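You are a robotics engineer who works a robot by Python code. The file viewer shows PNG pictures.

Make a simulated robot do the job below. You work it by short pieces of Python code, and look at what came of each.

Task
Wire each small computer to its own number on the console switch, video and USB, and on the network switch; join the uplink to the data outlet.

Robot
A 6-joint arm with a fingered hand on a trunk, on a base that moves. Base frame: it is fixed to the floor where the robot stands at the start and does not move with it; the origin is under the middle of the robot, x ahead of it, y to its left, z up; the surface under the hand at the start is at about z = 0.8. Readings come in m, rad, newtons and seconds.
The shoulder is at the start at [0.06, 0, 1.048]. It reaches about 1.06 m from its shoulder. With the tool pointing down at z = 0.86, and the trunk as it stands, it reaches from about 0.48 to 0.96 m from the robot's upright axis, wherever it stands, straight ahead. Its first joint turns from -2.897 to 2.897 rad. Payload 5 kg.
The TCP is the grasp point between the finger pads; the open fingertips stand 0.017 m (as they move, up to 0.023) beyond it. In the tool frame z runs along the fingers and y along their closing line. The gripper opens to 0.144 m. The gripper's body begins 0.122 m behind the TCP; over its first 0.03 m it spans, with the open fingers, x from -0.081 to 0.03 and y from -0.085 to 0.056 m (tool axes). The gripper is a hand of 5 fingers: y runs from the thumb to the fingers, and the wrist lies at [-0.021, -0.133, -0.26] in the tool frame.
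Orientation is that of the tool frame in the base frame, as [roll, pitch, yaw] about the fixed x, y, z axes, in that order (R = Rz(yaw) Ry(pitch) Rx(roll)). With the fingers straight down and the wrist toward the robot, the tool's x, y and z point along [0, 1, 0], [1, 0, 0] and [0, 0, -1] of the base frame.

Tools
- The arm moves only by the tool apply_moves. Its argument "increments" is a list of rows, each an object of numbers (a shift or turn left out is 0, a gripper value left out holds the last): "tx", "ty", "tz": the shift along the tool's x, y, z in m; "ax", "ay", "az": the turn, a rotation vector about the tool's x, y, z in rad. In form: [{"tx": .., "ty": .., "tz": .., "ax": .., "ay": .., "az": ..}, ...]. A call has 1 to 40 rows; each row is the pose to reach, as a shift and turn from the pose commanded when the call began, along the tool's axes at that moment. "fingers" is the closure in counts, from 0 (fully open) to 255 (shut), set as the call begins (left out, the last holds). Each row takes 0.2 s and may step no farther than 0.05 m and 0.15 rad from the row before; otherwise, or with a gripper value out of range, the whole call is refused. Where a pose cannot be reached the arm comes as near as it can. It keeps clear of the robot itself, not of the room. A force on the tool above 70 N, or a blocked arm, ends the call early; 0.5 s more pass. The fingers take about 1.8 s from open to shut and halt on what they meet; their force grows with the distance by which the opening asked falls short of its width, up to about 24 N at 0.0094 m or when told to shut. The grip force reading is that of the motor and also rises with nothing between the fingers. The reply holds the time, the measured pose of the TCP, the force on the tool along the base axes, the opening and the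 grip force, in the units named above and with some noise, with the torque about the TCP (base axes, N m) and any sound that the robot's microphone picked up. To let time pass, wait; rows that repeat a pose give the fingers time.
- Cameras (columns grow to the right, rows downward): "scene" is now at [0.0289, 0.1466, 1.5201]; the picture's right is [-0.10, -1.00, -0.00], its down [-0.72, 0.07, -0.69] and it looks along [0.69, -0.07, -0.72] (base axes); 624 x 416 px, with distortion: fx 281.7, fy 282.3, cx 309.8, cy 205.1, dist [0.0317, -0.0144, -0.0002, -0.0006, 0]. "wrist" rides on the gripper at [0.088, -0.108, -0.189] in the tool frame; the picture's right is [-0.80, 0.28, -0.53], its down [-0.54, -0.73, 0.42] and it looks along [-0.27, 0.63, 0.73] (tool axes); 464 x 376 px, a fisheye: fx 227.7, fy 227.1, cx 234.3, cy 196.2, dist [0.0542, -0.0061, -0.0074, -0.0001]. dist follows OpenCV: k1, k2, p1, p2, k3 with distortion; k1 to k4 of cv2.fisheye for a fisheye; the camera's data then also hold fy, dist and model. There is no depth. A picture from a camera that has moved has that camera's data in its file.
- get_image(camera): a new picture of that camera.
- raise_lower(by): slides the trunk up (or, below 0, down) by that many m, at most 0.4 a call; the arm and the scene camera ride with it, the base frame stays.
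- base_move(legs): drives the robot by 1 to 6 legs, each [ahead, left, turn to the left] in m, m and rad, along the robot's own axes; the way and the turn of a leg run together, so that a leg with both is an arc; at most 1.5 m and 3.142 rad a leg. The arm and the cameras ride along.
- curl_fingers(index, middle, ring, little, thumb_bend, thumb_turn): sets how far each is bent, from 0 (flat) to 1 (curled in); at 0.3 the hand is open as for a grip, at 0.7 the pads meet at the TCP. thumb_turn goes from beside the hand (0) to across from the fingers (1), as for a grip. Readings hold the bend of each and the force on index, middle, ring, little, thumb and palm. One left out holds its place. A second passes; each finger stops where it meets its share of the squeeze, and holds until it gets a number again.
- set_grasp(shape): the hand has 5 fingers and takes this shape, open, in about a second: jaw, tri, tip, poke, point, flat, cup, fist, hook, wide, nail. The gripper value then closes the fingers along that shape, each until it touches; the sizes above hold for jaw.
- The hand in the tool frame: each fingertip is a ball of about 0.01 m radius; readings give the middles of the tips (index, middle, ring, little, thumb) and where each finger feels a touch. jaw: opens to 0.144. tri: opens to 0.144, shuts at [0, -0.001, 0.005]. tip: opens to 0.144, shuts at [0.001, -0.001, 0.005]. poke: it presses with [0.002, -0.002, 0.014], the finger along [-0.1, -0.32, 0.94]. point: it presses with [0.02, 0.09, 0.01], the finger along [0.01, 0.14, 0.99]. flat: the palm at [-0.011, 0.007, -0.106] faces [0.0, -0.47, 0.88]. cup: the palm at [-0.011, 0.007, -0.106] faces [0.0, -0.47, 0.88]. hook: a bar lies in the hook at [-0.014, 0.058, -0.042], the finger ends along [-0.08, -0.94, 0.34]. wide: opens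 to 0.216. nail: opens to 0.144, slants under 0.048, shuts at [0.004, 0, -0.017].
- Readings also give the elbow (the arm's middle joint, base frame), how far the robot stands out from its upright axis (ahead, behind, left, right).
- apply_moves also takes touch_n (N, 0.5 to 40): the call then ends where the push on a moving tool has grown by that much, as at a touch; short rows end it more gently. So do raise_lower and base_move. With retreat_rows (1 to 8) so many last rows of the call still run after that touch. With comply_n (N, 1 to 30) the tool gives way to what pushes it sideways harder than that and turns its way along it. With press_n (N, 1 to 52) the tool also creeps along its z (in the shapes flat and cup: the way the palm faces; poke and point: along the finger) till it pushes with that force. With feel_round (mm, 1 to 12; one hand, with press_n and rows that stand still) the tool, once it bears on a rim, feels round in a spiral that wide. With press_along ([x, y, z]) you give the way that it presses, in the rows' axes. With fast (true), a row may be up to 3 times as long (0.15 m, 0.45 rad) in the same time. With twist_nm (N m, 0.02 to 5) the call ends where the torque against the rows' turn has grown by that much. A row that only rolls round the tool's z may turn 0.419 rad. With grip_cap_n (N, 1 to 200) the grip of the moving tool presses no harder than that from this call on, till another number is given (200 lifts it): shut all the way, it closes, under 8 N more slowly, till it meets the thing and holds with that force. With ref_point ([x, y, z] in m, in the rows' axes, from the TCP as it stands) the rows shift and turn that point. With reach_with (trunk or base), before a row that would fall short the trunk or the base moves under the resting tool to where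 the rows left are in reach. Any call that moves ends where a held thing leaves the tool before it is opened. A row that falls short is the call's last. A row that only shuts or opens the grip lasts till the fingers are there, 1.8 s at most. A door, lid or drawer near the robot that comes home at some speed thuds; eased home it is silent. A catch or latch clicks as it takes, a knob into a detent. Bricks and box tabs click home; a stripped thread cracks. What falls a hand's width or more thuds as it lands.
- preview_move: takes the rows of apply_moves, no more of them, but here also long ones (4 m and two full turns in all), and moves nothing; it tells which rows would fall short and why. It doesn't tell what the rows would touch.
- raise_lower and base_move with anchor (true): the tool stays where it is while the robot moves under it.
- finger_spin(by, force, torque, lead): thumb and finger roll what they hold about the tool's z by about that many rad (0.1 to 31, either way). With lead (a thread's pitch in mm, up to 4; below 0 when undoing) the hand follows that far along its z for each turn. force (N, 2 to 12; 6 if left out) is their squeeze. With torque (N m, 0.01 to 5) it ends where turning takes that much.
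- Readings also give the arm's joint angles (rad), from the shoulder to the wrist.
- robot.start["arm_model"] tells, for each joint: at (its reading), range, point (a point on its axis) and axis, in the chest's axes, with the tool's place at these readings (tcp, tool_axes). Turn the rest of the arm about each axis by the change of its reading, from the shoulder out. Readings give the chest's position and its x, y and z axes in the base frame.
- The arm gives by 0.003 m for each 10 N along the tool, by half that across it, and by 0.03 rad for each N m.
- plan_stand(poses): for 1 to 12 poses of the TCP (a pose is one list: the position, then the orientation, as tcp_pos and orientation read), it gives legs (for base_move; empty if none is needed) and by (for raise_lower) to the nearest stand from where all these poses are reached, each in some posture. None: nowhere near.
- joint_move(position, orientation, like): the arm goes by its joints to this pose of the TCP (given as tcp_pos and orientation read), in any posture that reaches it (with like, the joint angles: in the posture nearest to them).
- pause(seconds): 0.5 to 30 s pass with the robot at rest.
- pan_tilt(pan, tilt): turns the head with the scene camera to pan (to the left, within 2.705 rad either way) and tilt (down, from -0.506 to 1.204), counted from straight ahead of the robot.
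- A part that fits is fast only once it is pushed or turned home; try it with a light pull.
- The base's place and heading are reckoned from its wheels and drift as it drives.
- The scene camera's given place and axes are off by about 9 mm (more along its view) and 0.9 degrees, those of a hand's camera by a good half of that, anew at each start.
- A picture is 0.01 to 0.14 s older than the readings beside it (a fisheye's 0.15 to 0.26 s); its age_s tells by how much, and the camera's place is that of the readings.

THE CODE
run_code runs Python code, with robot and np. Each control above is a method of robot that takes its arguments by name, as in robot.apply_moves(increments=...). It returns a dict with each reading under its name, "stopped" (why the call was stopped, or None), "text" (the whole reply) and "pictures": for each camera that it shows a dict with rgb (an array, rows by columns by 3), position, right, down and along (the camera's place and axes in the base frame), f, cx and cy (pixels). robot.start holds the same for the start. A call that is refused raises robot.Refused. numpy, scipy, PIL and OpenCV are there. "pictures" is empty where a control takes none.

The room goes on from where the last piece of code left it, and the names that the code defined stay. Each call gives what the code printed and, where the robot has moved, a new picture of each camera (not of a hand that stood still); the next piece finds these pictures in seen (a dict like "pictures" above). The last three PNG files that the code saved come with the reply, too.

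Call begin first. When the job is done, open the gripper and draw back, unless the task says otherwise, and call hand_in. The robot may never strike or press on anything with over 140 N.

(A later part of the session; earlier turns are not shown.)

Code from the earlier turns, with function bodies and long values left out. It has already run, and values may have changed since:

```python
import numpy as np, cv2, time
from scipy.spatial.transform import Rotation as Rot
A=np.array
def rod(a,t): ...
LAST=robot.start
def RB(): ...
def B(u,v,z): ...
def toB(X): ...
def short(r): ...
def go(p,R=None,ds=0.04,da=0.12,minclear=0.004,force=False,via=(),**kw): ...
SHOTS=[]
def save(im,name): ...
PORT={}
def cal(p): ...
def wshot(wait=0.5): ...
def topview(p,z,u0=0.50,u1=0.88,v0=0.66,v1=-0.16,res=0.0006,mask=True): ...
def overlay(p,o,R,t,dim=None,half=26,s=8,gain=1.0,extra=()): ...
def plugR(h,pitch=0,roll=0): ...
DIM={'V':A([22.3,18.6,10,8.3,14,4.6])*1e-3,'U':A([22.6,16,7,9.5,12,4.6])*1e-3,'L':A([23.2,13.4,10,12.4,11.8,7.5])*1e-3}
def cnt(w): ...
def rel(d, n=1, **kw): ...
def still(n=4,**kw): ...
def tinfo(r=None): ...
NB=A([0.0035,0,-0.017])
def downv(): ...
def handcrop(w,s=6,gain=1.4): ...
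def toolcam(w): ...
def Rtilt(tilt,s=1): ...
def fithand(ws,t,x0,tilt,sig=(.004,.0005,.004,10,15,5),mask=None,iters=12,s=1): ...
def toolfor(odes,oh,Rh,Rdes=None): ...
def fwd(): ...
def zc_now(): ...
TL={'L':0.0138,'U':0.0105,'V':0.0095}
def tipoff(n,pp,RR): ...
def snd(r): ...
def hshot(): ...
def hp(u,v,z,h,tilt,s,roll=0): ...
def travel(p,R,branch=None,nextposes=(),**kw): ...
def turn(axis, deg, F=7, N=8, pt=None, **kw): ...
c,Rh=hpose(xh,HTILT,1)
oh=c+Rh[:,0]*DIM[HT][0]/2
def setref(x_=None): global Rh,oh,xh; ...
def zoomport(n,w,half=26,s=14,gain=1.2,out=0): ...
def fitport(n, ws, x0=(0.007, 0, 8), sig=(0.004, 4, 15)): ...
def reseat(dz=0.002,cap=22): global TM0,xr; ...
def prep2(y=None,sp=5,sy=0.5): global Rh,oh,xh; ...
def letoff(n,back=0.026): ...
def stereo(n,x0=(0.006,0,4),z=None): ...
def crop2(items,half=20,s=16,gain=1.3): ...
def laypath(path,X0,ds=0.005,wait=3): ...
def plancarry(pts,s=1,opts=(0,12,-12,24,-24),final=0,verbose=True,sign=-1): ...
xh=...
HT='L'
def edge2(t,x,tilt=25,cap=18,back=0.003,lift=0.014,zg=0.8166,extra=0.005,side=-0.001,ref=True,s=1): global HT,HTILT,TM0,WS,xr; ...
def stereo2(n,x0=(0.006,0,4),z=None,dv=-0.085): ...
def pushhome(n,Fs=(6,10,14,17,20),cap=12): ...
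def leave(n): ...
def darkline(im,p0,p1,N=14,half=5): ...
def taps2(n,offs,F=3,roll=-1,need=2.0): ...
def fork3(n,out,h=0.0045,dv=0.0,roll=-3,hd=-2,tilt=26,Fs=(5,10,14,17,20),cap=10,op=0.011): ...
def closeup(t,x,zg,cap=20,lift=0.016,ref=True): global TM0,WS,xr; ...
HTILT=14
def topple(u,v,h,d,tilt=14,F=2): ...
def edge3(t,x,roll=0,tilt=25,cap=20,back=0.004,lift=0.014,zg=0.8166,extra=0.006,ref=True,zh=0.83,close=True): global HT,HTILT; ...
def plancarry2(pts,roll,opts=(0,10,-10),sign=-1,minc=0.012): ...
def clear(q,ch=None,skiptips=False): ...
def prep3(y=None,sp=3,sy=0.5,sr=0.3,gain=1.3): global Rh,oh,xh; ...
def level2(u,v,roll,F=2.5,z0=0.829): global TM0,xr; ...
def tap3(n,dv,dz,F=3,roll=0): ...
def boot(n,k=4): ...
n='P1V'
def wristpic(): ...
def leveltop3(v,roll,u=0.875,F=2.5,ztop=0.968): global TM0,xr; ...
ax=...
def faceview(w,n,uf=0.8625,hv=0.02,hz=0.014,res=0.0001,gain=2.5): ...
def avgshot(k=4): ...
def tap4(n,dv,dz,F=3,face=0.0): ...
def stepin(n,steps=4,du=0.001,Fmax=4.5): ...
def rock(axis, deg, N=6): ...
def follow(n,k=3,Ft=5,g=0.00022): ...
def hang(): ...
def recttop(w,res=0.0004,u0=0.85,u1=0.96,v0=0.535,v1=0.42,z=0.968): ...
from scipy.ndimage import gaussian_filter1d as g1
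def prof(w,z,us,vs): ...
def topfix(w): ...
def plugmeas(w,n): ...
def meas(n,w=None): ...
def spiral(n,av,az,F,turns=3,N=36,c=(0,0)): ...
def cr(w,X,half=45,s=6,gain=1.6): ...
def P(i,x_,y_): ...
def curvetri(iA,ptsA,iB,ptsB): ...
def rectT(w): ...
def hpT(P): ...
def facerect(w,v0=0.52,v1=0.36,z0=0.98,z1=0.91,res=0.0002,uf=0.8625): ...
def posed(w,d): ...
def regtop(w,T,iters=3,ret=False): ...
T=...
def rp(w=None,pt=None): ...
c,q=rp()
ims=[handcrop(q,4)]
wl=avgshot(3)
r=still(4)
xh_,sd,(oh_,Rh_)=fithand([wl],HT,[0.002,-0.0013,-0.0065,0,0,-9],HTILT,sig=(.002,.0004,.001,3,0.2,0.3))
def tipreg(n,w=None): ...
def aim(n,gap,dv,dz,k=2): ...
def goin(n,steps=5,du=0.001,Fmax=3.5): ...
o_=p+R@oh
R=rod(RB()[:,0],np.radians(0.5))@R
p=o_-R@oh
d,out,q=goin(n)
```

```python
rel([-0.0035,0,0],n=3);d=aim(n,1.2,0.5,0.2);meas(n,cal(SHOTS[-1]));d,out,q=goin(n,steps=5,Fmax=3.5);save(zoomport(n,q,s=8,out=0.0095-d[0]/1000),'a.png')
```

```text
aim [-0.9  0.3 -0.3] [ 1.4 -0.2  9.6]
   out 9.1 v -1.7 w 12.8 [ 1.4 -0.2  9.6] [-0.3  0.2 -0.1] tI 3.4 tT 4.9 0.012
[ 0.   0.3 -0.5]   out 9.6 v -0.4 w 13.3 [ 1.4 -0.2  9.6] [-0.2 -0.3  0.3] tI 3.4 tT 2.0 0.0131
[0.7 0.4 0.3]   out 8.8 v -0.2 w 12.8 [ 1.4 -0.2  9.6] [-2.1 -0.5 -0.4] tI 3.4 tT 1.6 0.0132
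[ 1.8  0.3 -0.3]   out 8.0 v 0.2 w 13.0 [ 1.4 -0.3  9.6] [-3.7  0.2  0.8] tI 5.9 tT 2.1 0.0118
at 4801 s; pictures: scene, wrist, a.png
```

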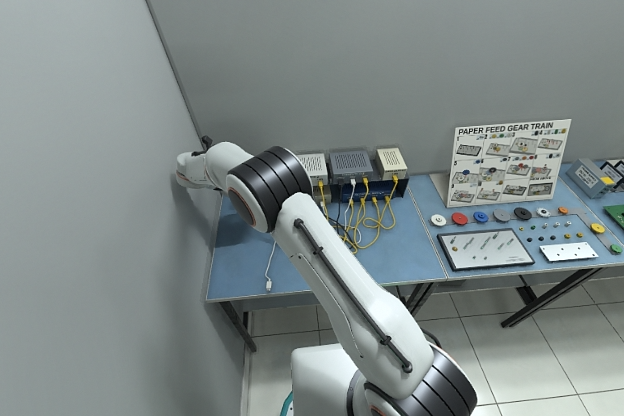

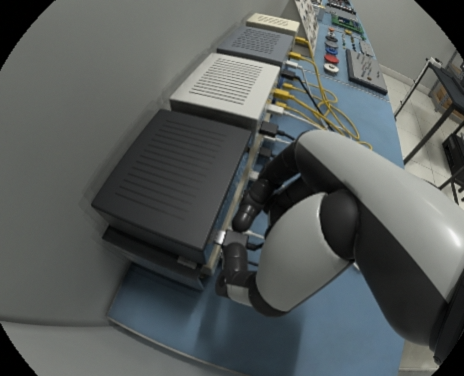

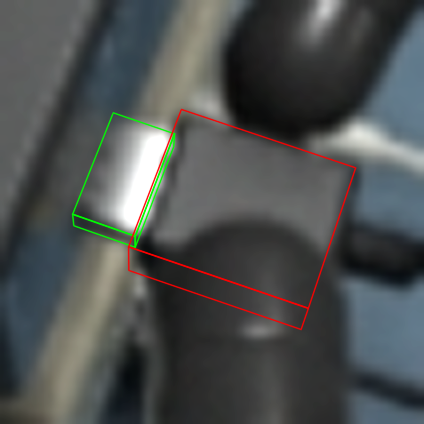

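```python
def nudge(n,d):
    rel(A(d)/1000,n=2);r=still(4);F=toB(A(r['mean force']));dd,q=tipreg(n);print(d,np.round(dd,1),snd(r),end='');out,v,w=meas(n,cal(SHOTS[-1]));return out,F,q
ims=[]
for d_ in [(0,0,0.6),(0.5,0,0.5),(0.4,0,0.4)]:
    out,F,q=nudge(n,d_);ims.append(zoomport(n,q,s=6,out=out/1000))
    if out<7 or -F[0]>6: break
save(np.hstack(ims),'a.png')
```

```text
(0, 0, 0.6) [1.5 0.8 0.5] []   out 7.8 v 0.1 w 12.7 [ 1.5 -0.2  9.6] [-3.7  0.7 -0.2] tI 5.9 tT 3.1 0.0114
(0.5, 0, 0.5) [1.5 0.8 0.4] []   out 7.7 v 0.0 w 12.7 [ 1.5 -0.2  9.6] [-4.4  0.5 -0.1] tI 5.9 tT 3.1 0.0114
(0.4, 0, 0.4) [1.7 1.  0.6] []   out 7.2 v 0.5 w 12.7 [ 1.5 -0.3  9.6] [-3.7  1.1 -0.3] tI 4.5 tT 5.4 0.0108
at 4807 s; pictures: scene, wrist, a.png
```

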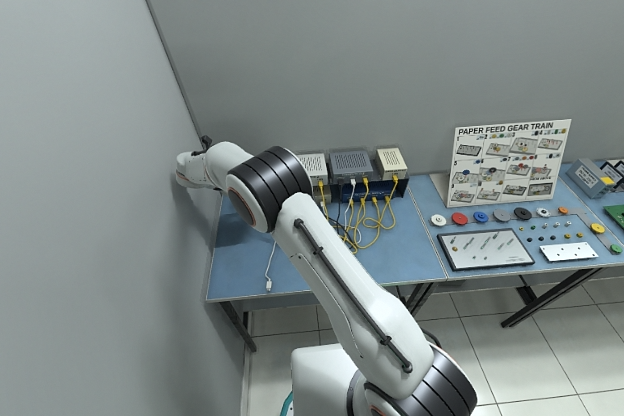

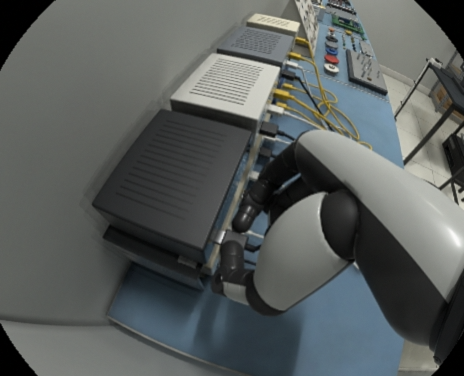

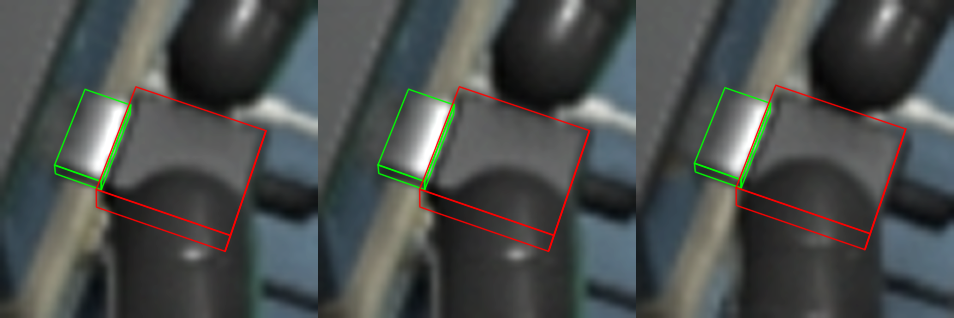

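```python
ims=[]
out,F,q=nudge(n,(0.7,0.3,0));ims.append(zoomport(n,q,s=6,out=out/1000))
for deg in (2,-2,-1.5):
    if out<6.2: break
    d,w,F=rock(0,deg);out,v,w=meas(n,w)
    out,F,q=nudge(n,(float(np.clip((5.5+F[0])*0.3,-0.5,0.8)),float(np.clip(F[1]*0.2,-0.5,0.5)),0));ims.append(zoomport(n,q,s=6,out=out/1000))
    if LAST['width']<0.0095: break
save(np.hstack(ims),'a.png')
```

```text
(0.7, 0.3, 0) [2.  0.8 1. ] []   out 7.1 v 0.5 w 12.8 [ 1.3 -0.2  9.6] [-5.5 -0.3 -0.4] tI 4.5 tT 5.0 0.0108
rock 0 2 [4.  0.  1.5] [-3.7 -0.2 -0.2] wall 0.0130 ff[21.3, 0.1, 0.0, 0.0, 21.6, 0.0] tipI[0.0045, 0.0162, -0.0153] tipT[0.0045, -0.0179, -0.0172] touchI[-0.0014, 0.0085, -0.0068] touchT[-0.0006, -0.0108, -0.0065] [] None
   out 7.4 v 0.0 w 12.9 [ 1.  -0.2 11.4] [-3.6  0.1  0.7] tI 4.5 tT 4.5 0.0107
(0.540439885106406, -0.04909107833547444, 0) [2.9 0.2 1.3] []   out 7.5 v 0.0 w 12.9 [ 0.9 -0.1 11.4] [-3.7 -1.2  0.1] tI 4.5 tT 4.5 0.0107
rock 0 -2 [3.4 0.5 1. ] [-3.1 -0.3  0.4] wall 0.0040 ff[21.7, 0.1, 0.0, 0.0, 21.4, 0.1] tipI[0.0045, 0.0162, -0.0153] tipT[0.0043, -0.0177, -0.0183] touchI[-0.0005, 0.0092, -0.007] touchT[-0.0019, -0.0108, -0.0076] [] None
   out 7.5 v 0.2 w 13.0 [ 0.9 -0.1  9.4] [-3.1 -1.5  0.3] tI 4.5 tT 4.3 0.0107
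(0.7080830813867015, -0.05551183429395436, 0) [ 3.1 -0.2  1.1] []   out 7.6 v 0.2 w 13.1 [ 0.9 -0.1  9.4] [-5.6 -0.6  1. ] tI 4.5 tT 2.6 0.0107
rock 0 -1.5 [3.7 0.  1.5] [-3.  -0.7  0.1] wall 0.0008 ff[21.2, 0.0, 0.1, 0.0, 21.9, 0.0] tipI[0.0045, 0.0162, -0.0153] tipT[0.0026, -0.0185, -0.0179] touchI[-0.0007, 0.0084, -0.0074] touchT[-0.0014, -0.0113, -0.0074] [] None
   out 7.7 v 0.0 w 13.1 [1.1 0.2 8.5] [-3.4 -0.3  0.6] tI 4.5 tT 2.6 0.0106
(0.7511669719446615, -0.1367953665181378, 0) [ 3.3 -0.1  1.4] []   out 7.6 v -0.0 w 13.2 [1.2 0.2 8.3] [-6.1 -2.2  0.6] tI 4.5 tT 2.6 0.0107
at 4822 s; pictures: scene, wrist, a.png
```

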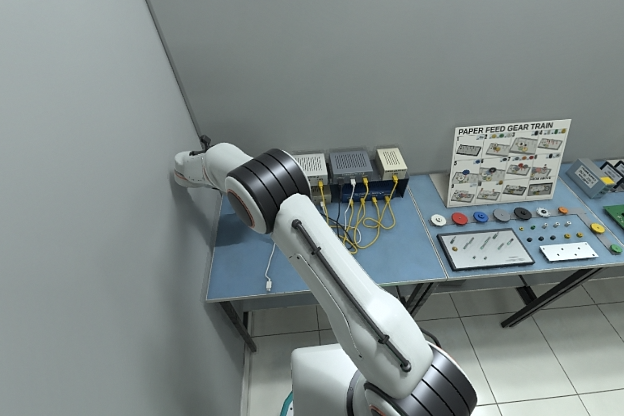

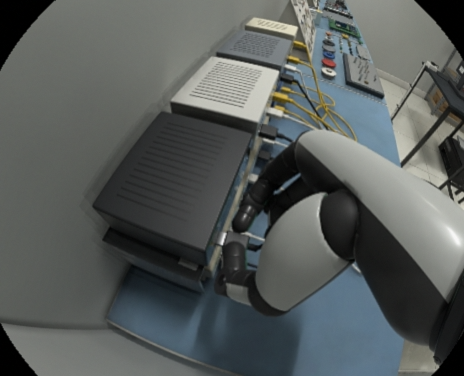

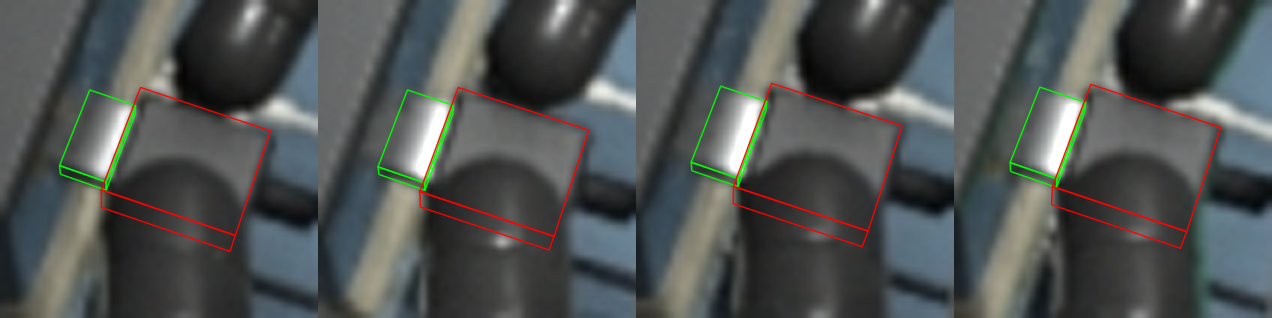

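```python
rel([0,-0.0004,0.0003],n=2);ims=[]
for deg,F in ((2.5,7.5),(2.5,7.5)):
    d,w,r=turn(0,deg,F,N=10);out,v,w=meas(n,w);print(np.round(tipreg(n,w)[0],1));ims.append(zoomport(n,w,s=6,out=out/1000))
    if out<6.3 or LAST['width']<0.0092: break
save(np.hstack(ims),'a.png')
```

```text
turn 0 2.5 depth [ 3.8 -0.4  2.4] F [-6.2  0.3  0.6] ff[20.9, 0.0, 0.0, 0.1, 22.2, 0.0] tipI[0.0045, 0.0162, -0.0153] tipT[0.0026, -0.0185, -0.0179] touchI[-0.001, 0.0095, -0.0066] touchT[-0.0033, -0.0113, -0.007] []
   out 7.3 v -0.1 w 13.0 [ 1.3 -0.2 10.4] [-6.2  0.3  0.6] tI 4.5 tT 2.6 0.0106
[ 4.5 -0.1  2.2]
turn 0 2.5 depth [5.9 0.2 2.6] F [-7.   1.2  0.6] ff[19.4, 0.0, 0.0, 0.0, 20.7, 0.0] tipI[0.0039, 0.0158, -0.0152] tipT[0.005, -0.0176, -0.0173] touchI[-0.0012, 0.0087, -0.0072] touchT[-0.0005, -0.0103, -0.006] []
   out 7.4 v 0.0 w 13.1 [ 1.3  0.  12.8] [-7.   1.2  0.6] tI 3.9 tT 5.0 0.011
[5.3 0.3 2. ]
at 4829 s; pictures: scene, wrist, a.png
```

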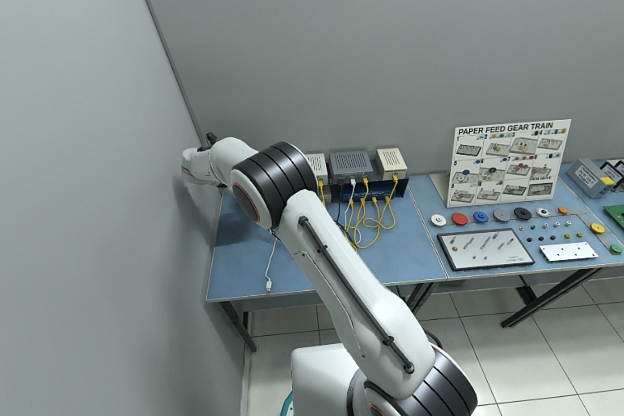

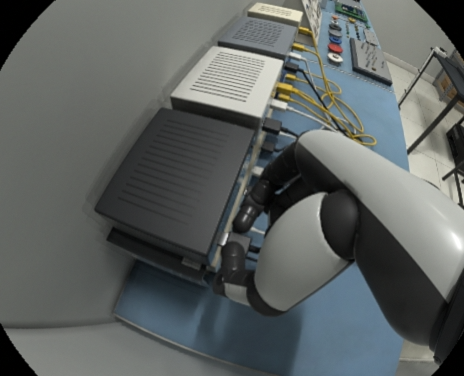

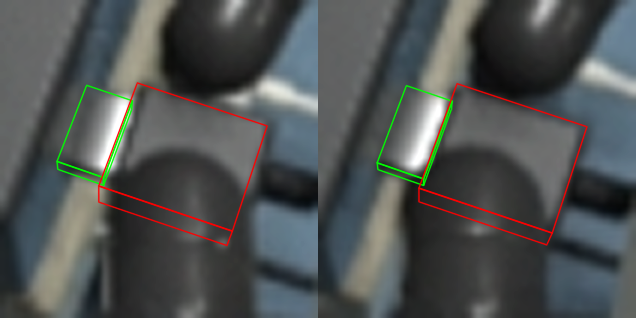

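```python
still(4,press_n=1,press_along=fwd());rel([-0.005,0,0],n=3);print(short(LAST),tinfo())
cur=n
for i in range(1235,1300):
    p_=SHOTS[i]
    if p_['cam']!='wrist': continue
    for k in ('K1V','K1U'):
        X=toB(p_['tcp']+p_['R']@NB)-toB(PORT[k])
        if abs(X[1])<0.008 and -0.027<X[0] and abs(X[2]-0.012)<0.005:
            e=Rot.from_matrix(RB().T@p_['R']@Rtilt(25).T).as_euler('ZYX',degrees=True);print(i,k,np.round(X*1000,1),np.round(e,1),end=' ')
            fitport(k,[cal(p_)],x0=(0.007,0,0),sig=(.004,2,3))
```

```text
B[0.8429 0.4807 0.927 ] F[ 0.5 -0.1 -0.7] w0.0113 ff11.1 st=None  ff[9.1, 0.0, 0.0, 0.0, 8.5, 0.0] tipI[0.0042, 0.0174, -0.0146] tipT[0.0046, -0.0171, -0.0188] touchI[-0.0012, 0.0097, -0.0068] touchT[0.0004, -0.0098, -0.0077]
1280 K1U [-26.3  -1.   11.6] [-4.4  0.   8. ] out 7.7 yaw -1.0 pitch -0.7 [0.1 0.7 1.6] centre [0.8435 0.4235 0.82  ]
1282 K1U [-26.7  -2.1   9.4] [-4.4  0.   8. ] out 7.9 yaw -1.0 pitch 0.4 [0.1 0.6 1.4] centre [0.8433 0.4235 0.8196]
1283 K1U [-26.9  -2.3  11.8] [-4.5  0.2  8. ] out 8.3 yaw -1.1 pitch 3.1 [0.1 0.6 1.5] centre [0.8429 0.4235 0.8186]
1284 K1U [-25.7  -1.6  11.3] [-4.4  0.2  8. ] out 7.8 yaw -2.4 pitch 2.5 [0.1 0.6 1.6] centre [0.8434 0.424  0.8188]
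1285 K1U [-26.8  -2.4  10.2] [-4.4  0.   8. ] out 8.4 yaw 0.5 pitch 2.0 [0.1 0.6 1.4] centre [0.8428 0.423  0.819 ]
1286 K1U [-26.1  -2.6  10. ] [-4.4  0.   8. ] out 7.3 yaw -0.8 pitch 2.4 [0.1 0.6 1.5] centre [0.8439 0.4234 0.8189]
1287 K1U [-24.8  -1.8  11.2] [-4.8 -0.2  4.2] out 6.8 yaw 0.3 pitch 0.5 [0.1 0.7 1.6] centre [0.8444 0.423  0.8195]
1288 K1U [-25.1  -4.1  10.8] [-4.7  0.4 11.8] out 6.9 yaw -0.1 pitch 0.9 [0.1 0.6 1.8] centre [0.8443 0.4232 0.8194]
1289 K1U [-23.5  -2.1  11.2] [-4.5 -0.   7. ] out 7.6 yaw -0.7 pitch -0.5 [0.1 0.5 1.2] centre [0.8436 0.4234 0.8199]
1290 K1U [-23.6  -0.4  12.6] [-7.6  0.   7. ] out 7.9 yaw -4.0 pitch 0.9 [0.1 0.5 1.2] centre [0.8434 0.4246 0.8194]
1291 K1U [-23.   -1.8  11.6] [-7.6 -0.4  3.9] out 7.0 yaw -0.5 pitch 3.9 [0.1 0.5 0.9] centre [0.8443 0.4233 0.8184]
1292 K1U [-23.   -1.8  11.6] [-7.6 -0.4  3.9] out 7.0 yaw -0.7 pitch 3.8 [0.1 0.5 1. ] centre [0.8442 0.4234 0.8184]
1293 K1U [-23.   -1.8  11.6] [-7.6 -0.4  3.9] out 7.0 yaw -0.6 pitch 3.9 [0.1 0.5 1. ] centre [0.8443 0.4233 0.8184]
1294 K1U [-23.   -1.8  11.6] [-7.6 -0.4  3.9] out 7.0 yaw -0.6 pitch 3.9 [0.1 0.5 1. ] centre [0.8443 0.4233 0.8184]
1295 K1U [-21.6  -1.2  11.8] [-7.8  0.   6.7] out 6.9 yaw -1.0 pitch 5.8 [0.1 0.5 1.1] centre [0.8444 0.4235 0.8177]
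1296 K1U [-20.4  -3.    9.8] [-5.1 -0.   6.9] out 6.6 yaw -0.2 pitch 4.8 [0.1 0.5 1.1] centre [0.8447 0.4232 0.8181]
1297 K1U [-20.4  -3.2  10.1] [-5.1  0.1  8.7] out 6.5 yaw 0.2 pitch 5.1 [0.1 0.5 1.1] centre [0.8448 0.4231 0.818 ]
at 4831 s; pictures: scene, wrist
```

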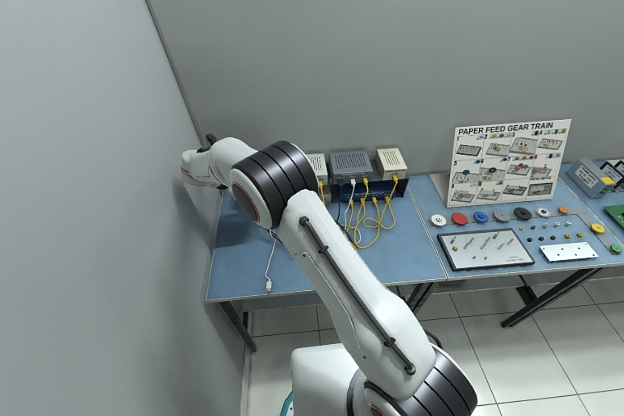

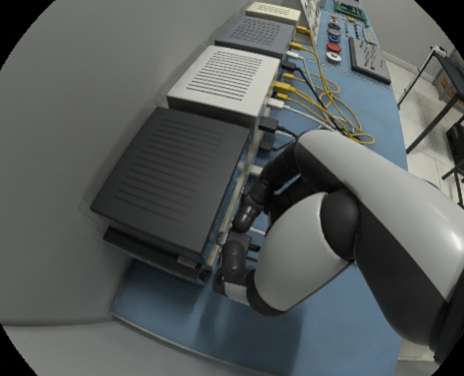

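```python
ims=[];last={}
for i in range(0,1235):
    p_=SHOTS[i]
    if p_['cam']!='wrist': continue
    for k in ('K1V','P2V','K2V'):
        X=toB(p_['tcp']+p_['R']@NB)-toB(PORT[k])
        if abs(X[1])<0.008 and -0.029<X[0]<-0.012 and abs(X[2]-0.012)<0.005:
            e=Rot.from_matrix(RB().T@p_['R']@Rtilt(25).T).as_euler('ZYX',degrees=True);print(i,k,np.round(X*1000,1),np.round(e,1),end=' ')
            xp,c_,im=fitport(k,[cal(p_)],x0=(0.007,0,0),sig=(.004,2,3));last.setdefault(k,[]).append(handcrop(cal(p_),4))
save(np.vstack([np.hstack([v[0],v[len(v)//2],v[-1]]) for k,v in last.items()]),'a.png')
```

```text
1105 K2V [-20.3  -1.   13.5] [ 1.4 10.9 -1.1] out 3.9 yaw -0.5 pitch 2.1 [0.2 1.3 1.9] centre [0.8475 0.3646 0.819 ]
1106 K2V [-19.7  -0.7  13.4] [ 1.1 10.8 -3. ] out 5.5 yaw -1.3 pitch 3.3 [0.2 1.4 1.8] centre [0.8459 0.3648 0.8185]
1107 K2V [-21.7  -0.8  13.3] [ 1.3 11.  -1. ] out 3.5 yaw 0.4 pitch 0.4 [0.2 1.3 2. ] centre [0.8478 0.3643 0.8195]
1115 K2V [-23.3  -1.5  12.1] [ 0.9  1.  -0.7] out 8.3 yaw 0.3 pitch 1.8 [0.1 0.6 1. ] centre [0.8431 0.3643 0.8189]
1116 K2V [-19.9  -0.9  10.8] [ 1.4  0.8 -1. ] out 6.5 yaw 1.3 pitch 7.7 [0.  0.4 0.7] centre [0.845 0.364 0.817]
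1117 K2V [-21.4  -1.3  11. ] [ 1.1  1.3 -3.1] out 6.6 yaw 1.9 pitch 10.5 [0.  0.5 0.7] centre [0.8451 0.3638 0.8161]
1118 K2V [-20.9  -0.1   9.9] [ 1.2  0.9 -0. ] out 6.3 yaw -0.4 pitch 10.6 [0.  0.4 0.6] centre [0.8454 0.3646 0.8161]
1119 K2V [-20.3   0.2   9.7] [ 1.1  1.  -1.2] out 6.1 yaw -0.3 pitch 8.8 [0.  0.5 0.7] centre [0.8454 0.3646 0.8167]
1120 K2V [-19.4   0.   11.7] [ 1.4  1.2 -0.6] out 6.5 yaw -0.3 pitch 9.7 [0.1 0.5 0.8] centre [0.8451 0.3645 0.8163]
1121 K2V [-18.3  -0.5  11. ] [ 1.3  0.8 -1.6] out 6.0 yaw -0.0 pitch 5.8 [0.1 0.5 0.9] centre [0.8454 0.3645 0.8177]
1169 P2V [-25.9  -2.9  13.5] [-2.1 -1.2 -1.4] out 7.3 yaw 3.1 pitch -2.4 [0.1 0.7 1.2] centre [0.8441 0.3162 0.9326]
1170 P2V [-25.6   0.1  13.2] [-2.5 -0.8 -3.3] out 6.3 yaw 0.7 pitch 2.3 [0.1 0.7 1.1] centre [0.8451 0.3171 0.931 ]
1171 P2V [-26.5  -1.7  11.1] [-2.2 -0.8 -0.4] out 7.2 yaw 0.4 pitch -0.4 [0.1 0.8 1.3] centre [0.8441 0.3172 0.9319]
1172 P2V [-24.7   0.3  11.5] [-2.2 -1.1 -5.1] out 7.3 yaw 0.6 pitch -1.3 [0.1 1.  1.5] centre [0.844  0.3171 0.9322]
1173 P2V [-24.9  -0.2  11.4] [-2.4 -1.1 -3.3] out 7.5 yaw -0.9 pitch 2.4 [0.1 0.8 1.3] centre [0.8439 0.3176 0.9309]
1174 P2V [-23.1   0.3  11.3] [-2.3 -0.9 -4.9] out 7.2 yaw -1.3 pitch 2.2 [0.1 0.9 1.4] centre [0.8442 0.3177 0.931 ]
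1223 K1V [-23.3  -3.2  11.4] [0.  1.8 9.4] out 7.7 yaw 0.9 pitch 0.3 [0.1 0.3 0.8] centre [0.8437 0.4671 0.8195]
1224 K1V [-22.2  -3.2  11.9] [ 0.3  2.1 11.4] out 6.8 yaw 2.1 pitch 8.2 [0.  0.3 0.6] centre [0.8447 0.4667 0.8168]
1225 K1V [-20.8  -1.4  11.3] [0.1 2.2 8. ] out 6.5 yaw 0.7 pitch 9.0 [0.  0.3 0.8] centre [0.8451 0.4671 0.8166]
1226 K1V [-20.4  -3.1  10.4] [0.3 2.3 9.2] out 6.5 yaw 1.9 pitch 6.2 [0.1 0.3 0.8] centre [0.8449 0.4667 0.8176]
at 4831 s; pictures: a.png
```

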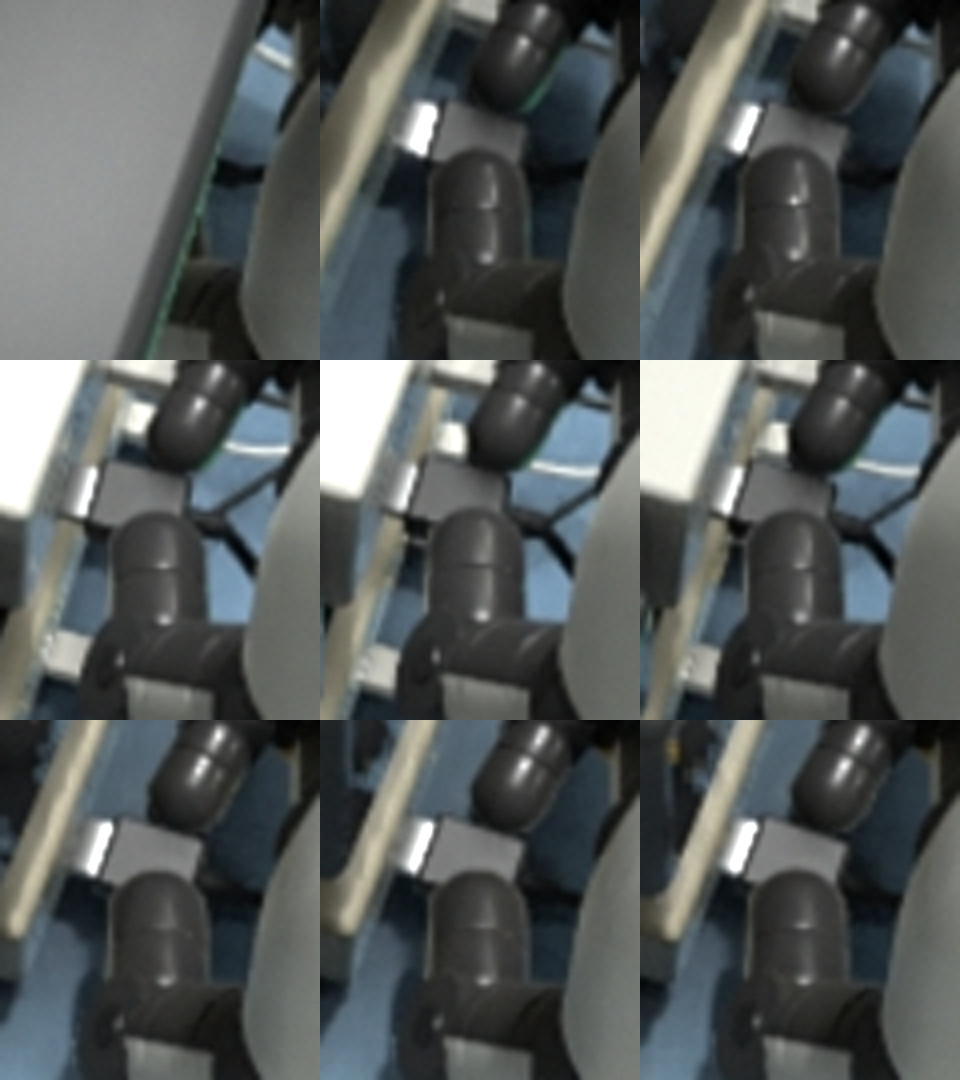

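```python
ims=[]
for i in range(1160,1195):
    p_=SHOTS[i]
    if p_['cam']!='wrist': continue
    X=toB(p_['tcp']+p_['R']@NB)-toB(PORT['P2V'])
    if i>=1172 and np.linalg.norm(X)<0.13:
        print(i,np.round(X*1000,1),end=' ');xp,c_,im=fitport('P2V',[cal(p_)],x0=(0.007,0,0),sig=(.004,3,10));ims.append(zoomport('P2V',cal(p_),s=5,out=0.007))
ims=ims[:12];ims+=[ims[0]*0]*(12-len(ims))
save(np.vstack([np.hstack(ims[:6]),np.hstack(ims[6:12])]),'a.png')
```

```text
1172 [-24.7   0.3  11.5] out 7.3 yaw -0.0 pitch -2.3 [0.1 1.  1.5] centre [0.844  0.3173 0.9325]
1173 [-24.9  -0.2  11.4] out 7.4 yaw -0.6 pitch 3.0 [0.1 0.9 1.6] centre [0.844  0.3175 0.9307]
1174 [-23.1   0.3  11.3] out 7.1 yaw -0.9 pitch 3.0 [0.1 1.  1.7] centre [0.8442 0.3176 0.9307]
1175 [-53.9   2.4  16.9] out 5.8 yaw -4.4 pitch -0.8 [0.1 0.7 1. ] centre [0.8456 0.3187 0.932 ]
1176 [-53.8   2.5  16.8] out 5.8 yaw -4.8 pitch -1.2 [0.1 0.6 0.9] centre [0.8456 0.3188 0.9321]
1177 [-62.5 -86.6  49.3] out 7.2 yaw -2.9 pitch -3.8 [0.1 0.2 1.2] centre [0.8442 0.3183 0.9331]
1178 [-42.5   0.2   3. ] out 6.6 yaw -4.6 pitch -0.7 [0.1 0.5 0.6] centre [0.8448 0.3188 0.932 ]
1179 [-43.3   0.1   3.5] out 6.2 yaw -3.3 pitch -1.4 [0.1 0.6 0.8] centre [0.8452 0.3184 0.9322]
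1180 [-42.8   0.2   1.5] out 6.6 yaw -2.9 pitch -0.5 [0.1 0.5 0.8] centre [0.8447 0.3183 0.9319]
1181 [-41.1   0.7   3.7] out 6.2 yaw -3.6 pitch -1.5 [0.1 0.7 1. ] centre [0.8452 0.3185 0.9322]
1182 [-40.1  -1.4   2.2] out 6.3 yaw -1.3 pitch -1.6 [0.1 0.5 0.8] centre [0.845  0.3177 0.9323]
1183 [-40.   -0.9   2.1] out 6.2 yaw -2.5 pitch -1.2 [0.1 0.5 0.8] centre [0.8452 0.3181 0.9321]
1184 [-39.7  -1.1   2.2] out 6.1 yaw -1.7 pitch -1.7 [0.1 0.5 0.7] centre [0.8453 0.3178 0.9323]
1185 [-40.2  -0.4   4.7] out 6.4 yaw -3.2 pitch -3.4 [0.1 0.7 1. ] centre [0.845  0.3184 0.9329]
1186 [-40.   -0.4   5. ] out 6.6 yaw -3.3 pitch -4.2 [0.1 0.7 1.1] centre [0.8448 0.3184 0.9332]
1187 [-38.2   0.2   6.4] out 6.8 yaw -1.2 pitch -4.8 [0.1 0.6 0.7] centre [0.8446 0.3177 0.9334]
1188 [-35.9  -0.    5.7] out 3.9 yaw 0.9 pitch -1.8 [0.1 0.5 0.5] centre [0.8475 0.317  0.9323]
1189 [-64.4   1.   30.6] out 1.4 yaw 3.6 pitch 6.4 [0.2 0.4 0.6] centre [0.8501 0.3164 0.9302]
at 4831 s; pictures: a.png
```

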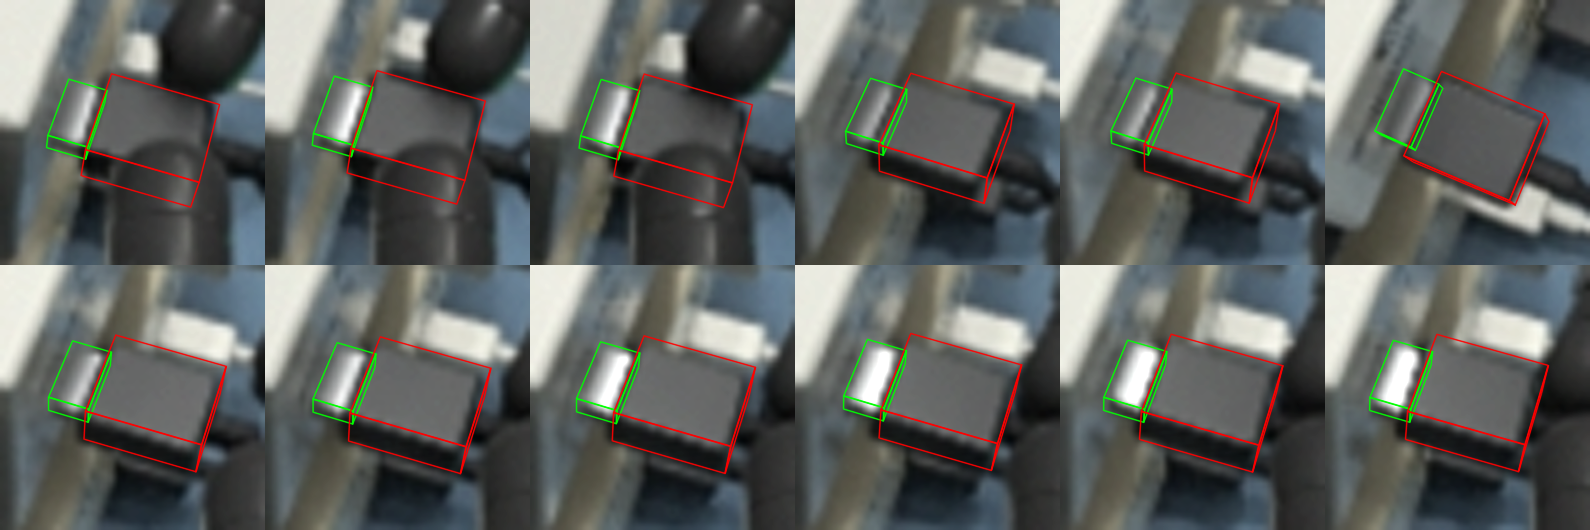

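```python
wlast=[cal(p_) for p_ in SHOTS[-3:] if p_['cam']=='wrist'][-1];q=regtop(wlast,T,iters=4);print(tipoff(n,q['tp'],q['tR'])*1000)
cW=PORT[n]+B(0.0021-TL[HT]-DIM[HT][0]/2,0,0);cT=q['tR'].T@(cW-q['tp']);print(cT)
setref([cT[0],cT[1],cT[2],-0.5,0,-9.5]);xr=xh.copy()
w=avgshot(3);save(np.hstack([cv2.resize(overlay(toolcam(w),oh,Rh,HT,gain=1.3),(450,450)),handcrop(w,5)]),'b.png')
p,R=toolfor(PORT[n]+B(-TL[HT]-0.003,0,0),oh,Rh,plugR(0.8));go(p,R,ds=0.003,da=0.03,minclear=-0.002)
d=aim(n,1.2,0,0);d,out,q=goin(n,steps=6,Fmax=4);save(zoomport(n,q,s=8,out=0.0095-d[0]/1000),'a.png');print(LAST['finger_force'])
```

```text
[5.3365 0.3348 2.0377]
[-0.0021 -0.0011 -0.0068]
aim [-1.4  0.4 -0.4] [ 1.3 -0.4  9.6]
[-0.5  0.4 -0.8]   out 10.9 v 2.1 w 12.9 [ 1.3 -0.4  9.6] [ 0.1  0.1 -0.3] tI 4.3 tT 2.9 0.0107
[ 0.7 -0.3 -0.1]   out 9.9 v 0.3 w 13.2 [ 1.3 -0.4  9.6] [-0.1 -0.2 -0.4] tI 3.7 tT 3.4 0.0118
[ 1.4 -0.3 -0.4]   out 9.5 v 0.3 w 13.3 [ 1.4 -0.4  9.6] [-1.7  0.1 -0.6] tI 3.7 tT 3.4 0.0118
[ 2.6 -0.1 -0.6]   out 8.3 v 0.7 w 13.2 [ 1.3 -0.5  9.6] [-2.  -0.   0.1] tI 3.8 tT 3.4 0.0109
[ 3.3 -0.1 -0.8]   out 8.6 v -0.2 w 12.5 [ 1.3 -0.4  9.6] [-0.8  0.4 -0.5] tI 4.0 tT 3.9 0.0111
[ 3.4 -0.  -0.8]   out 6.3 v 0.0 w 19.3 [ 1.3 -0.4  9.6] [0.5 0.2 0. ] tI 5.4 tT 3.2 0.0
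23.7
at 4849 s; pictures: scene, wrist, b.png, a.png
```

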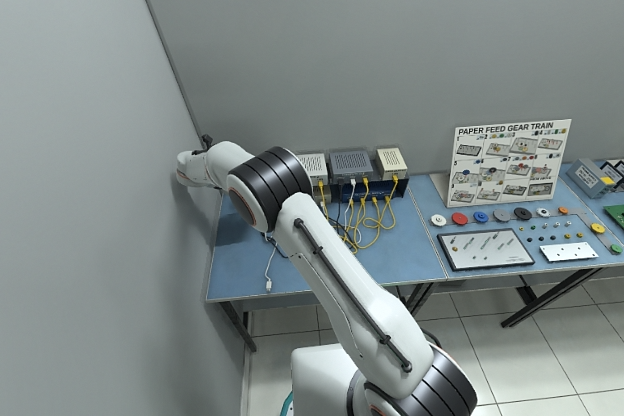

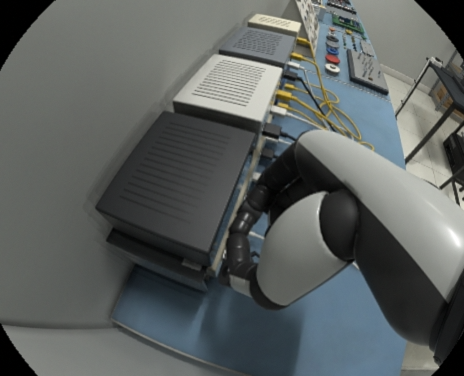

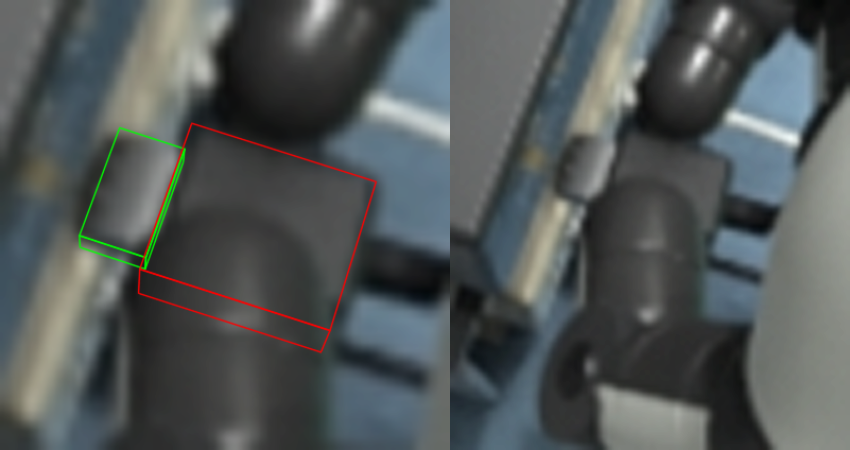

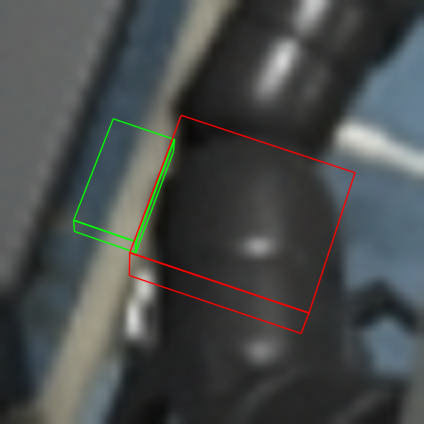

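```python
rel([-0.03,-0.01,0.02],n=4);go(*hp(0.76,0.42,0.95,0,25,1,8),ds=0.02,fingers=cnt(0.036),grip_cap_n=200)
go(*hp(0.76,0.42,0.90,0,25,1,8),ds=0.02);V3=[avgshot(2)]
go(*hp(0.74,0.42,0.96,10,25,1,8),ds=0.02)
travel(*hp(0.73,0.37,0.95,95,40,1,0),branch=1);V3.append(avgshot(3));h=hshot()
c0=B(0.80,0.465,0.815);o=[cr(w,c0,half=55,s=6) for w in V3];save(np.hstack([x_[0] for x_ in o]),'a.png');save(topview(h,0.805,v1=0.25,res=0.0005),'b.png')
```

```text
jmove B[0.7284 0.3785 0.9342] F[-0.2 -1.   0.4] w0.0344 ff0.0 st=None  [-0.023, 0.517, 0.0, 2.149, 1.792, 0.733, -1.826]
at 4865 s; pictures: scene, wrist, a.png, b.png
```

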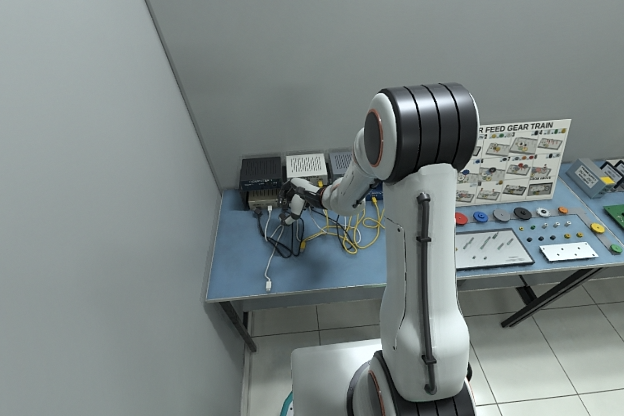

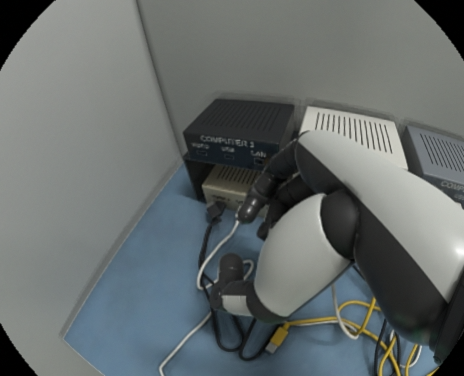

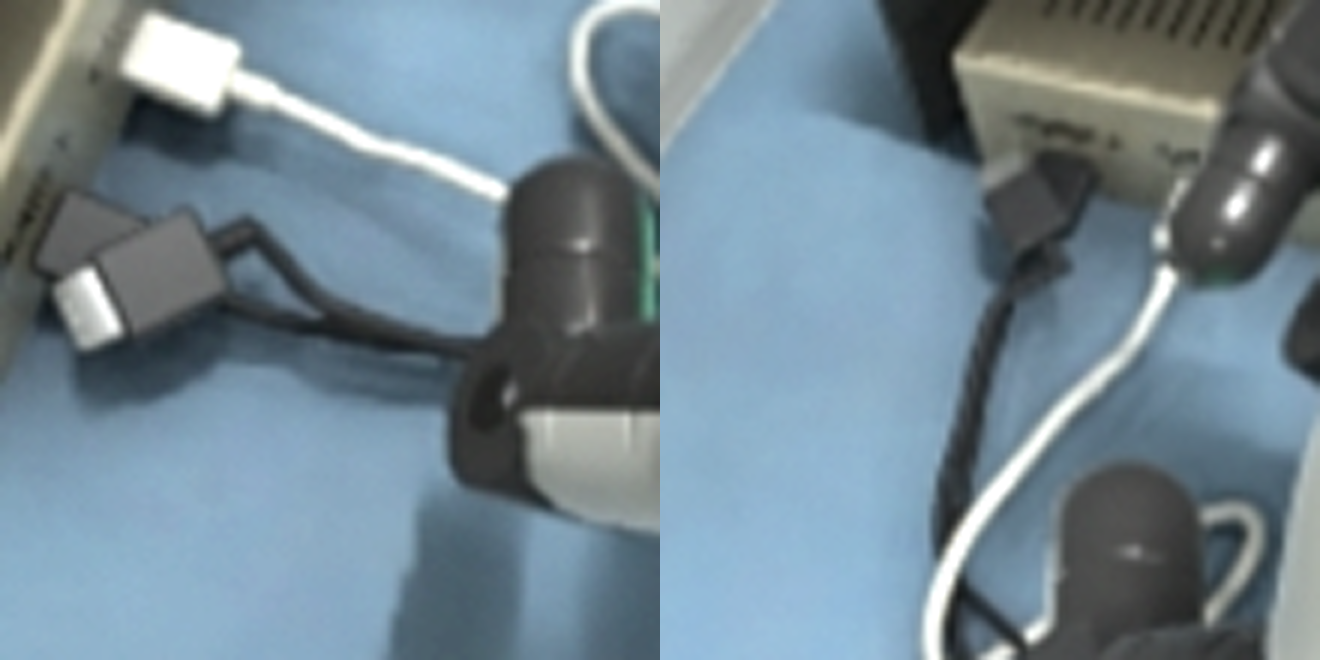

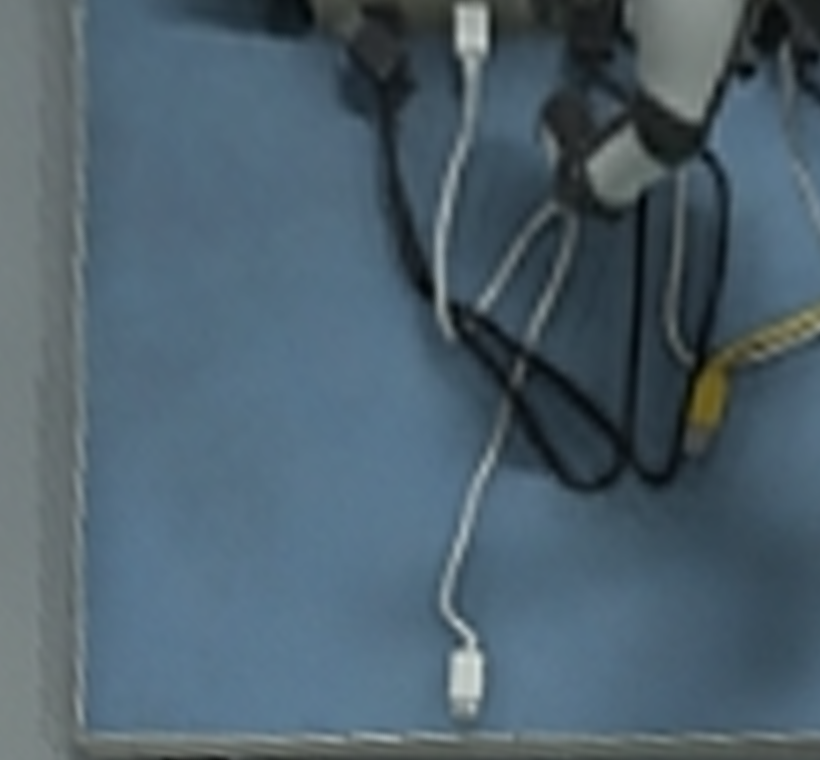

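```python
def edgeU(w,v0,v1):
    us=np.arange(0.857,0.870,0.0001);P=g1(prof(w,0.968,us,np.arange(v0,v1,0.001)).mean(1),3);return us,P
import matplotlib;matplotlib.use('Agg');import matplotlib.pyplot as plt
fig,ax=plt.subplots(2,2,figsize=(14,8))
for col,(k,ids) in enumerate([('P2V',[1169,1171,1172,1173,1174,1175,1178]),('P1V',[1347,1348]+[i for i in range(1500,len(SHOTS)-8) if SHOTS[i]['cam']=='wrist'][-16:-8])]):
    b_=toB(PORT[k])
    for i in ids:
        w_=cal(SHOTS[i]);us,P=edgeU(w_,b_[1]-0.04,b_[1]+0.02);ax[0,col].plot(us*1000,P,label=str(i))
        us2=np.arange(0.828,0.866,0.0001);P2=g1(prof(w_,b_[2]+0.004,us2,b_[1]+np.arange(-0.005,-0.001,0.0005)).mean(1),2);ax[1,col].plot(us2*1000,P2)
        print(k,i,'edge %.1f'%(us[np.gradient(P).argmax()]*1000),'front %.1f'%((plugmeas(w_,k)[0])*1000))
    ax[0,col].legend();ax[0,col].grid();ax[1,col].grid()
plt.savefig('a.png',dpi=80)
```

```text
Traceback (most recent call last):
  File "code565", line 3, in <module>
    import matplotlib;matplotlib.use('Agg');import matplotlib.pyplot as plt
    ^^^^^^^^^^^^^^^^^
ModuleNotFoundError: No module named 'matplotlib'
at 4865 s; pictures: none, as the robot has not moved
```

```python
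for col,(k,ids) in enumerate([('P2V',[1169,1170,1171,1172,1173,1174,1175,1178,1179,1184,1188]),('P1V',[1347,1348]+[i for i in range(1490,len(SHOTS)-8) if SHOTS[i]['cam']=='wrist'][-30:-12:2])]):
    b_=toB(PORT[k])
    for i in ids:
        w_=cal(SHOTS[i]);us,P=edgeU(w_,b_[1]-0.04,b_[1]+0.02);e=us[np.gradient(P).argmax()]*1000
        us2=np.arange(0.826,0.864,0.0001);P2=g1(prof(w_,b_[2]+0.005,us2,b_[1]+np.arange(-0.007,-0.003,0.0005)).mean(1),2)
        f=plugmeas(w_,k)[0]*1000
        print(k,i,'edge %.1f front %.1f diff %.1f'%(e,f,e-f),'cam u %.1f'%(toB(w_['position'])[0]*1000),np.round(P[::10]).astype(int))
```

```text
P2V 1169 edge 863.1 front 855.4 diff 7.7 cam u 837.6 [100  96  94  93  95 100 130 166 188 193 192 192 192 192]
P2V 1170 edge 863.0 front 856.0 diff 7.0 cam u 840.3 [104 102  99  97  95 102 135 170 189 193 192 192 192 192]
P2V 1171 edge 862.0 front 855.4 diff 6.6 cam u 838.4 [114 111 108 107 116 152 190 212 217 216 216 216 216 215]
P2V 1172 edge 863.1 front 857.1 diff 6.0 cam u 839.8 [ 98  98  96  93  91  96 127 165 186 192 191 191 191 191]
P2V 1173 edge 862.7 front 856.8 diff 5.9 cam u 840.2 [100  97  94  91  92 107 143 173 187 187 187 186 186 186]
P2V 1174 edge 862.6 front 857.0 diff 5.6 cam u 842.4 [ 92  92  88  84  83  98 136 164 176 177 176 176 176 176]
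P2V 1175 edge 862.6 front 858.0 diff 4.6 cam u 811.6 [ 92  98 101  93  89 107 143 172 187 189 187 187 187 187]
P2V 1178 edge 862.0 front 856.9 diff 5.1 cam u 824.4 [ 98 102 105  97 103 137 173 193 199 197 196 196 196 196]
P2V 1179 edge 862.7 front 857.3 diff 5.4 cam u 824.2 [ 99  97 102 101  94 107 145 176 192 194 193 193 193 192]
P2V 1184 edge 862.5 front 857.7 diff 4.8 cam u 828.7 [107 104 108 106 101 122 161 190 201 201 200 200 200 200]
P2V 1188 edge 862.2 front 861.4 diff 0.8 cam u 831.9 [103  99 101 101 102 130 167 191 198 197 197 197 197 197]
P1V 1347 edge 863.9 front 855.1 diff 8.8 cam u 840.6 [126  90  67  71  71  54  49  75  98  98  96  96  95  95]
P1V 1348 edge 864.1 front 855.2 diff 8.9 cam u 840.6 [122  87  62  66  68  54  44  66  90  92  91  90  90  89]
P1V 1490 edge 864.3 front 854.8 diff 9.5 cam u 832.0 [65 63 63 63 64 53 40 55 81 86 82 81 81 81]
P1V 1492 edge 863.4 front 852.4 diff 11.0 cam u 829.1 [65 67 69 72 66 49 57 85 91 87 87 86 86 85]
P1V 1494 edge 864.3 front 853.8 diff 10.5 cam u 830.9 [59 60 63 64 66 58 43 55 81 84 80 80 80 79]
P1V 1496 edge 863.5 front 853.3 diff 10.2 cam u 831.5 [62 64 64 65 60 45 50 78 87 83 82 82 82 81]
P1V 1498 edge 864.7 front 855.5 diff 9.2 cam u 833.5 [69 61 60 60 60 57 45 44 69 83 80 78 78 78]
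P1V 1500 edge 864.7 front 856.1 diff 8.6 cam u 833.5 [71 61 60 61 60 55 40 42 68 83 80 79 78 78]
P1V 1502 edge 865.0 front 856.1 diff 8.9 cam u 835.6 [97 74 65 66 65 61 46 42 66 88 88 86 85 85]
P1V 1504 edge 864.3 front 855.4 diff 8.9 cam u 835.4 [84 71 69 70 70 59 44 59 88 94 90 90 89 89]
P1V 1506 edge 864.6 front 855.5 diff 9.1 cam u 836.2 [86 70 67 67 66 60 45 50 79 89 86 85 84 84]
at 4865 s; pictures: none, as the robot has not moved
```

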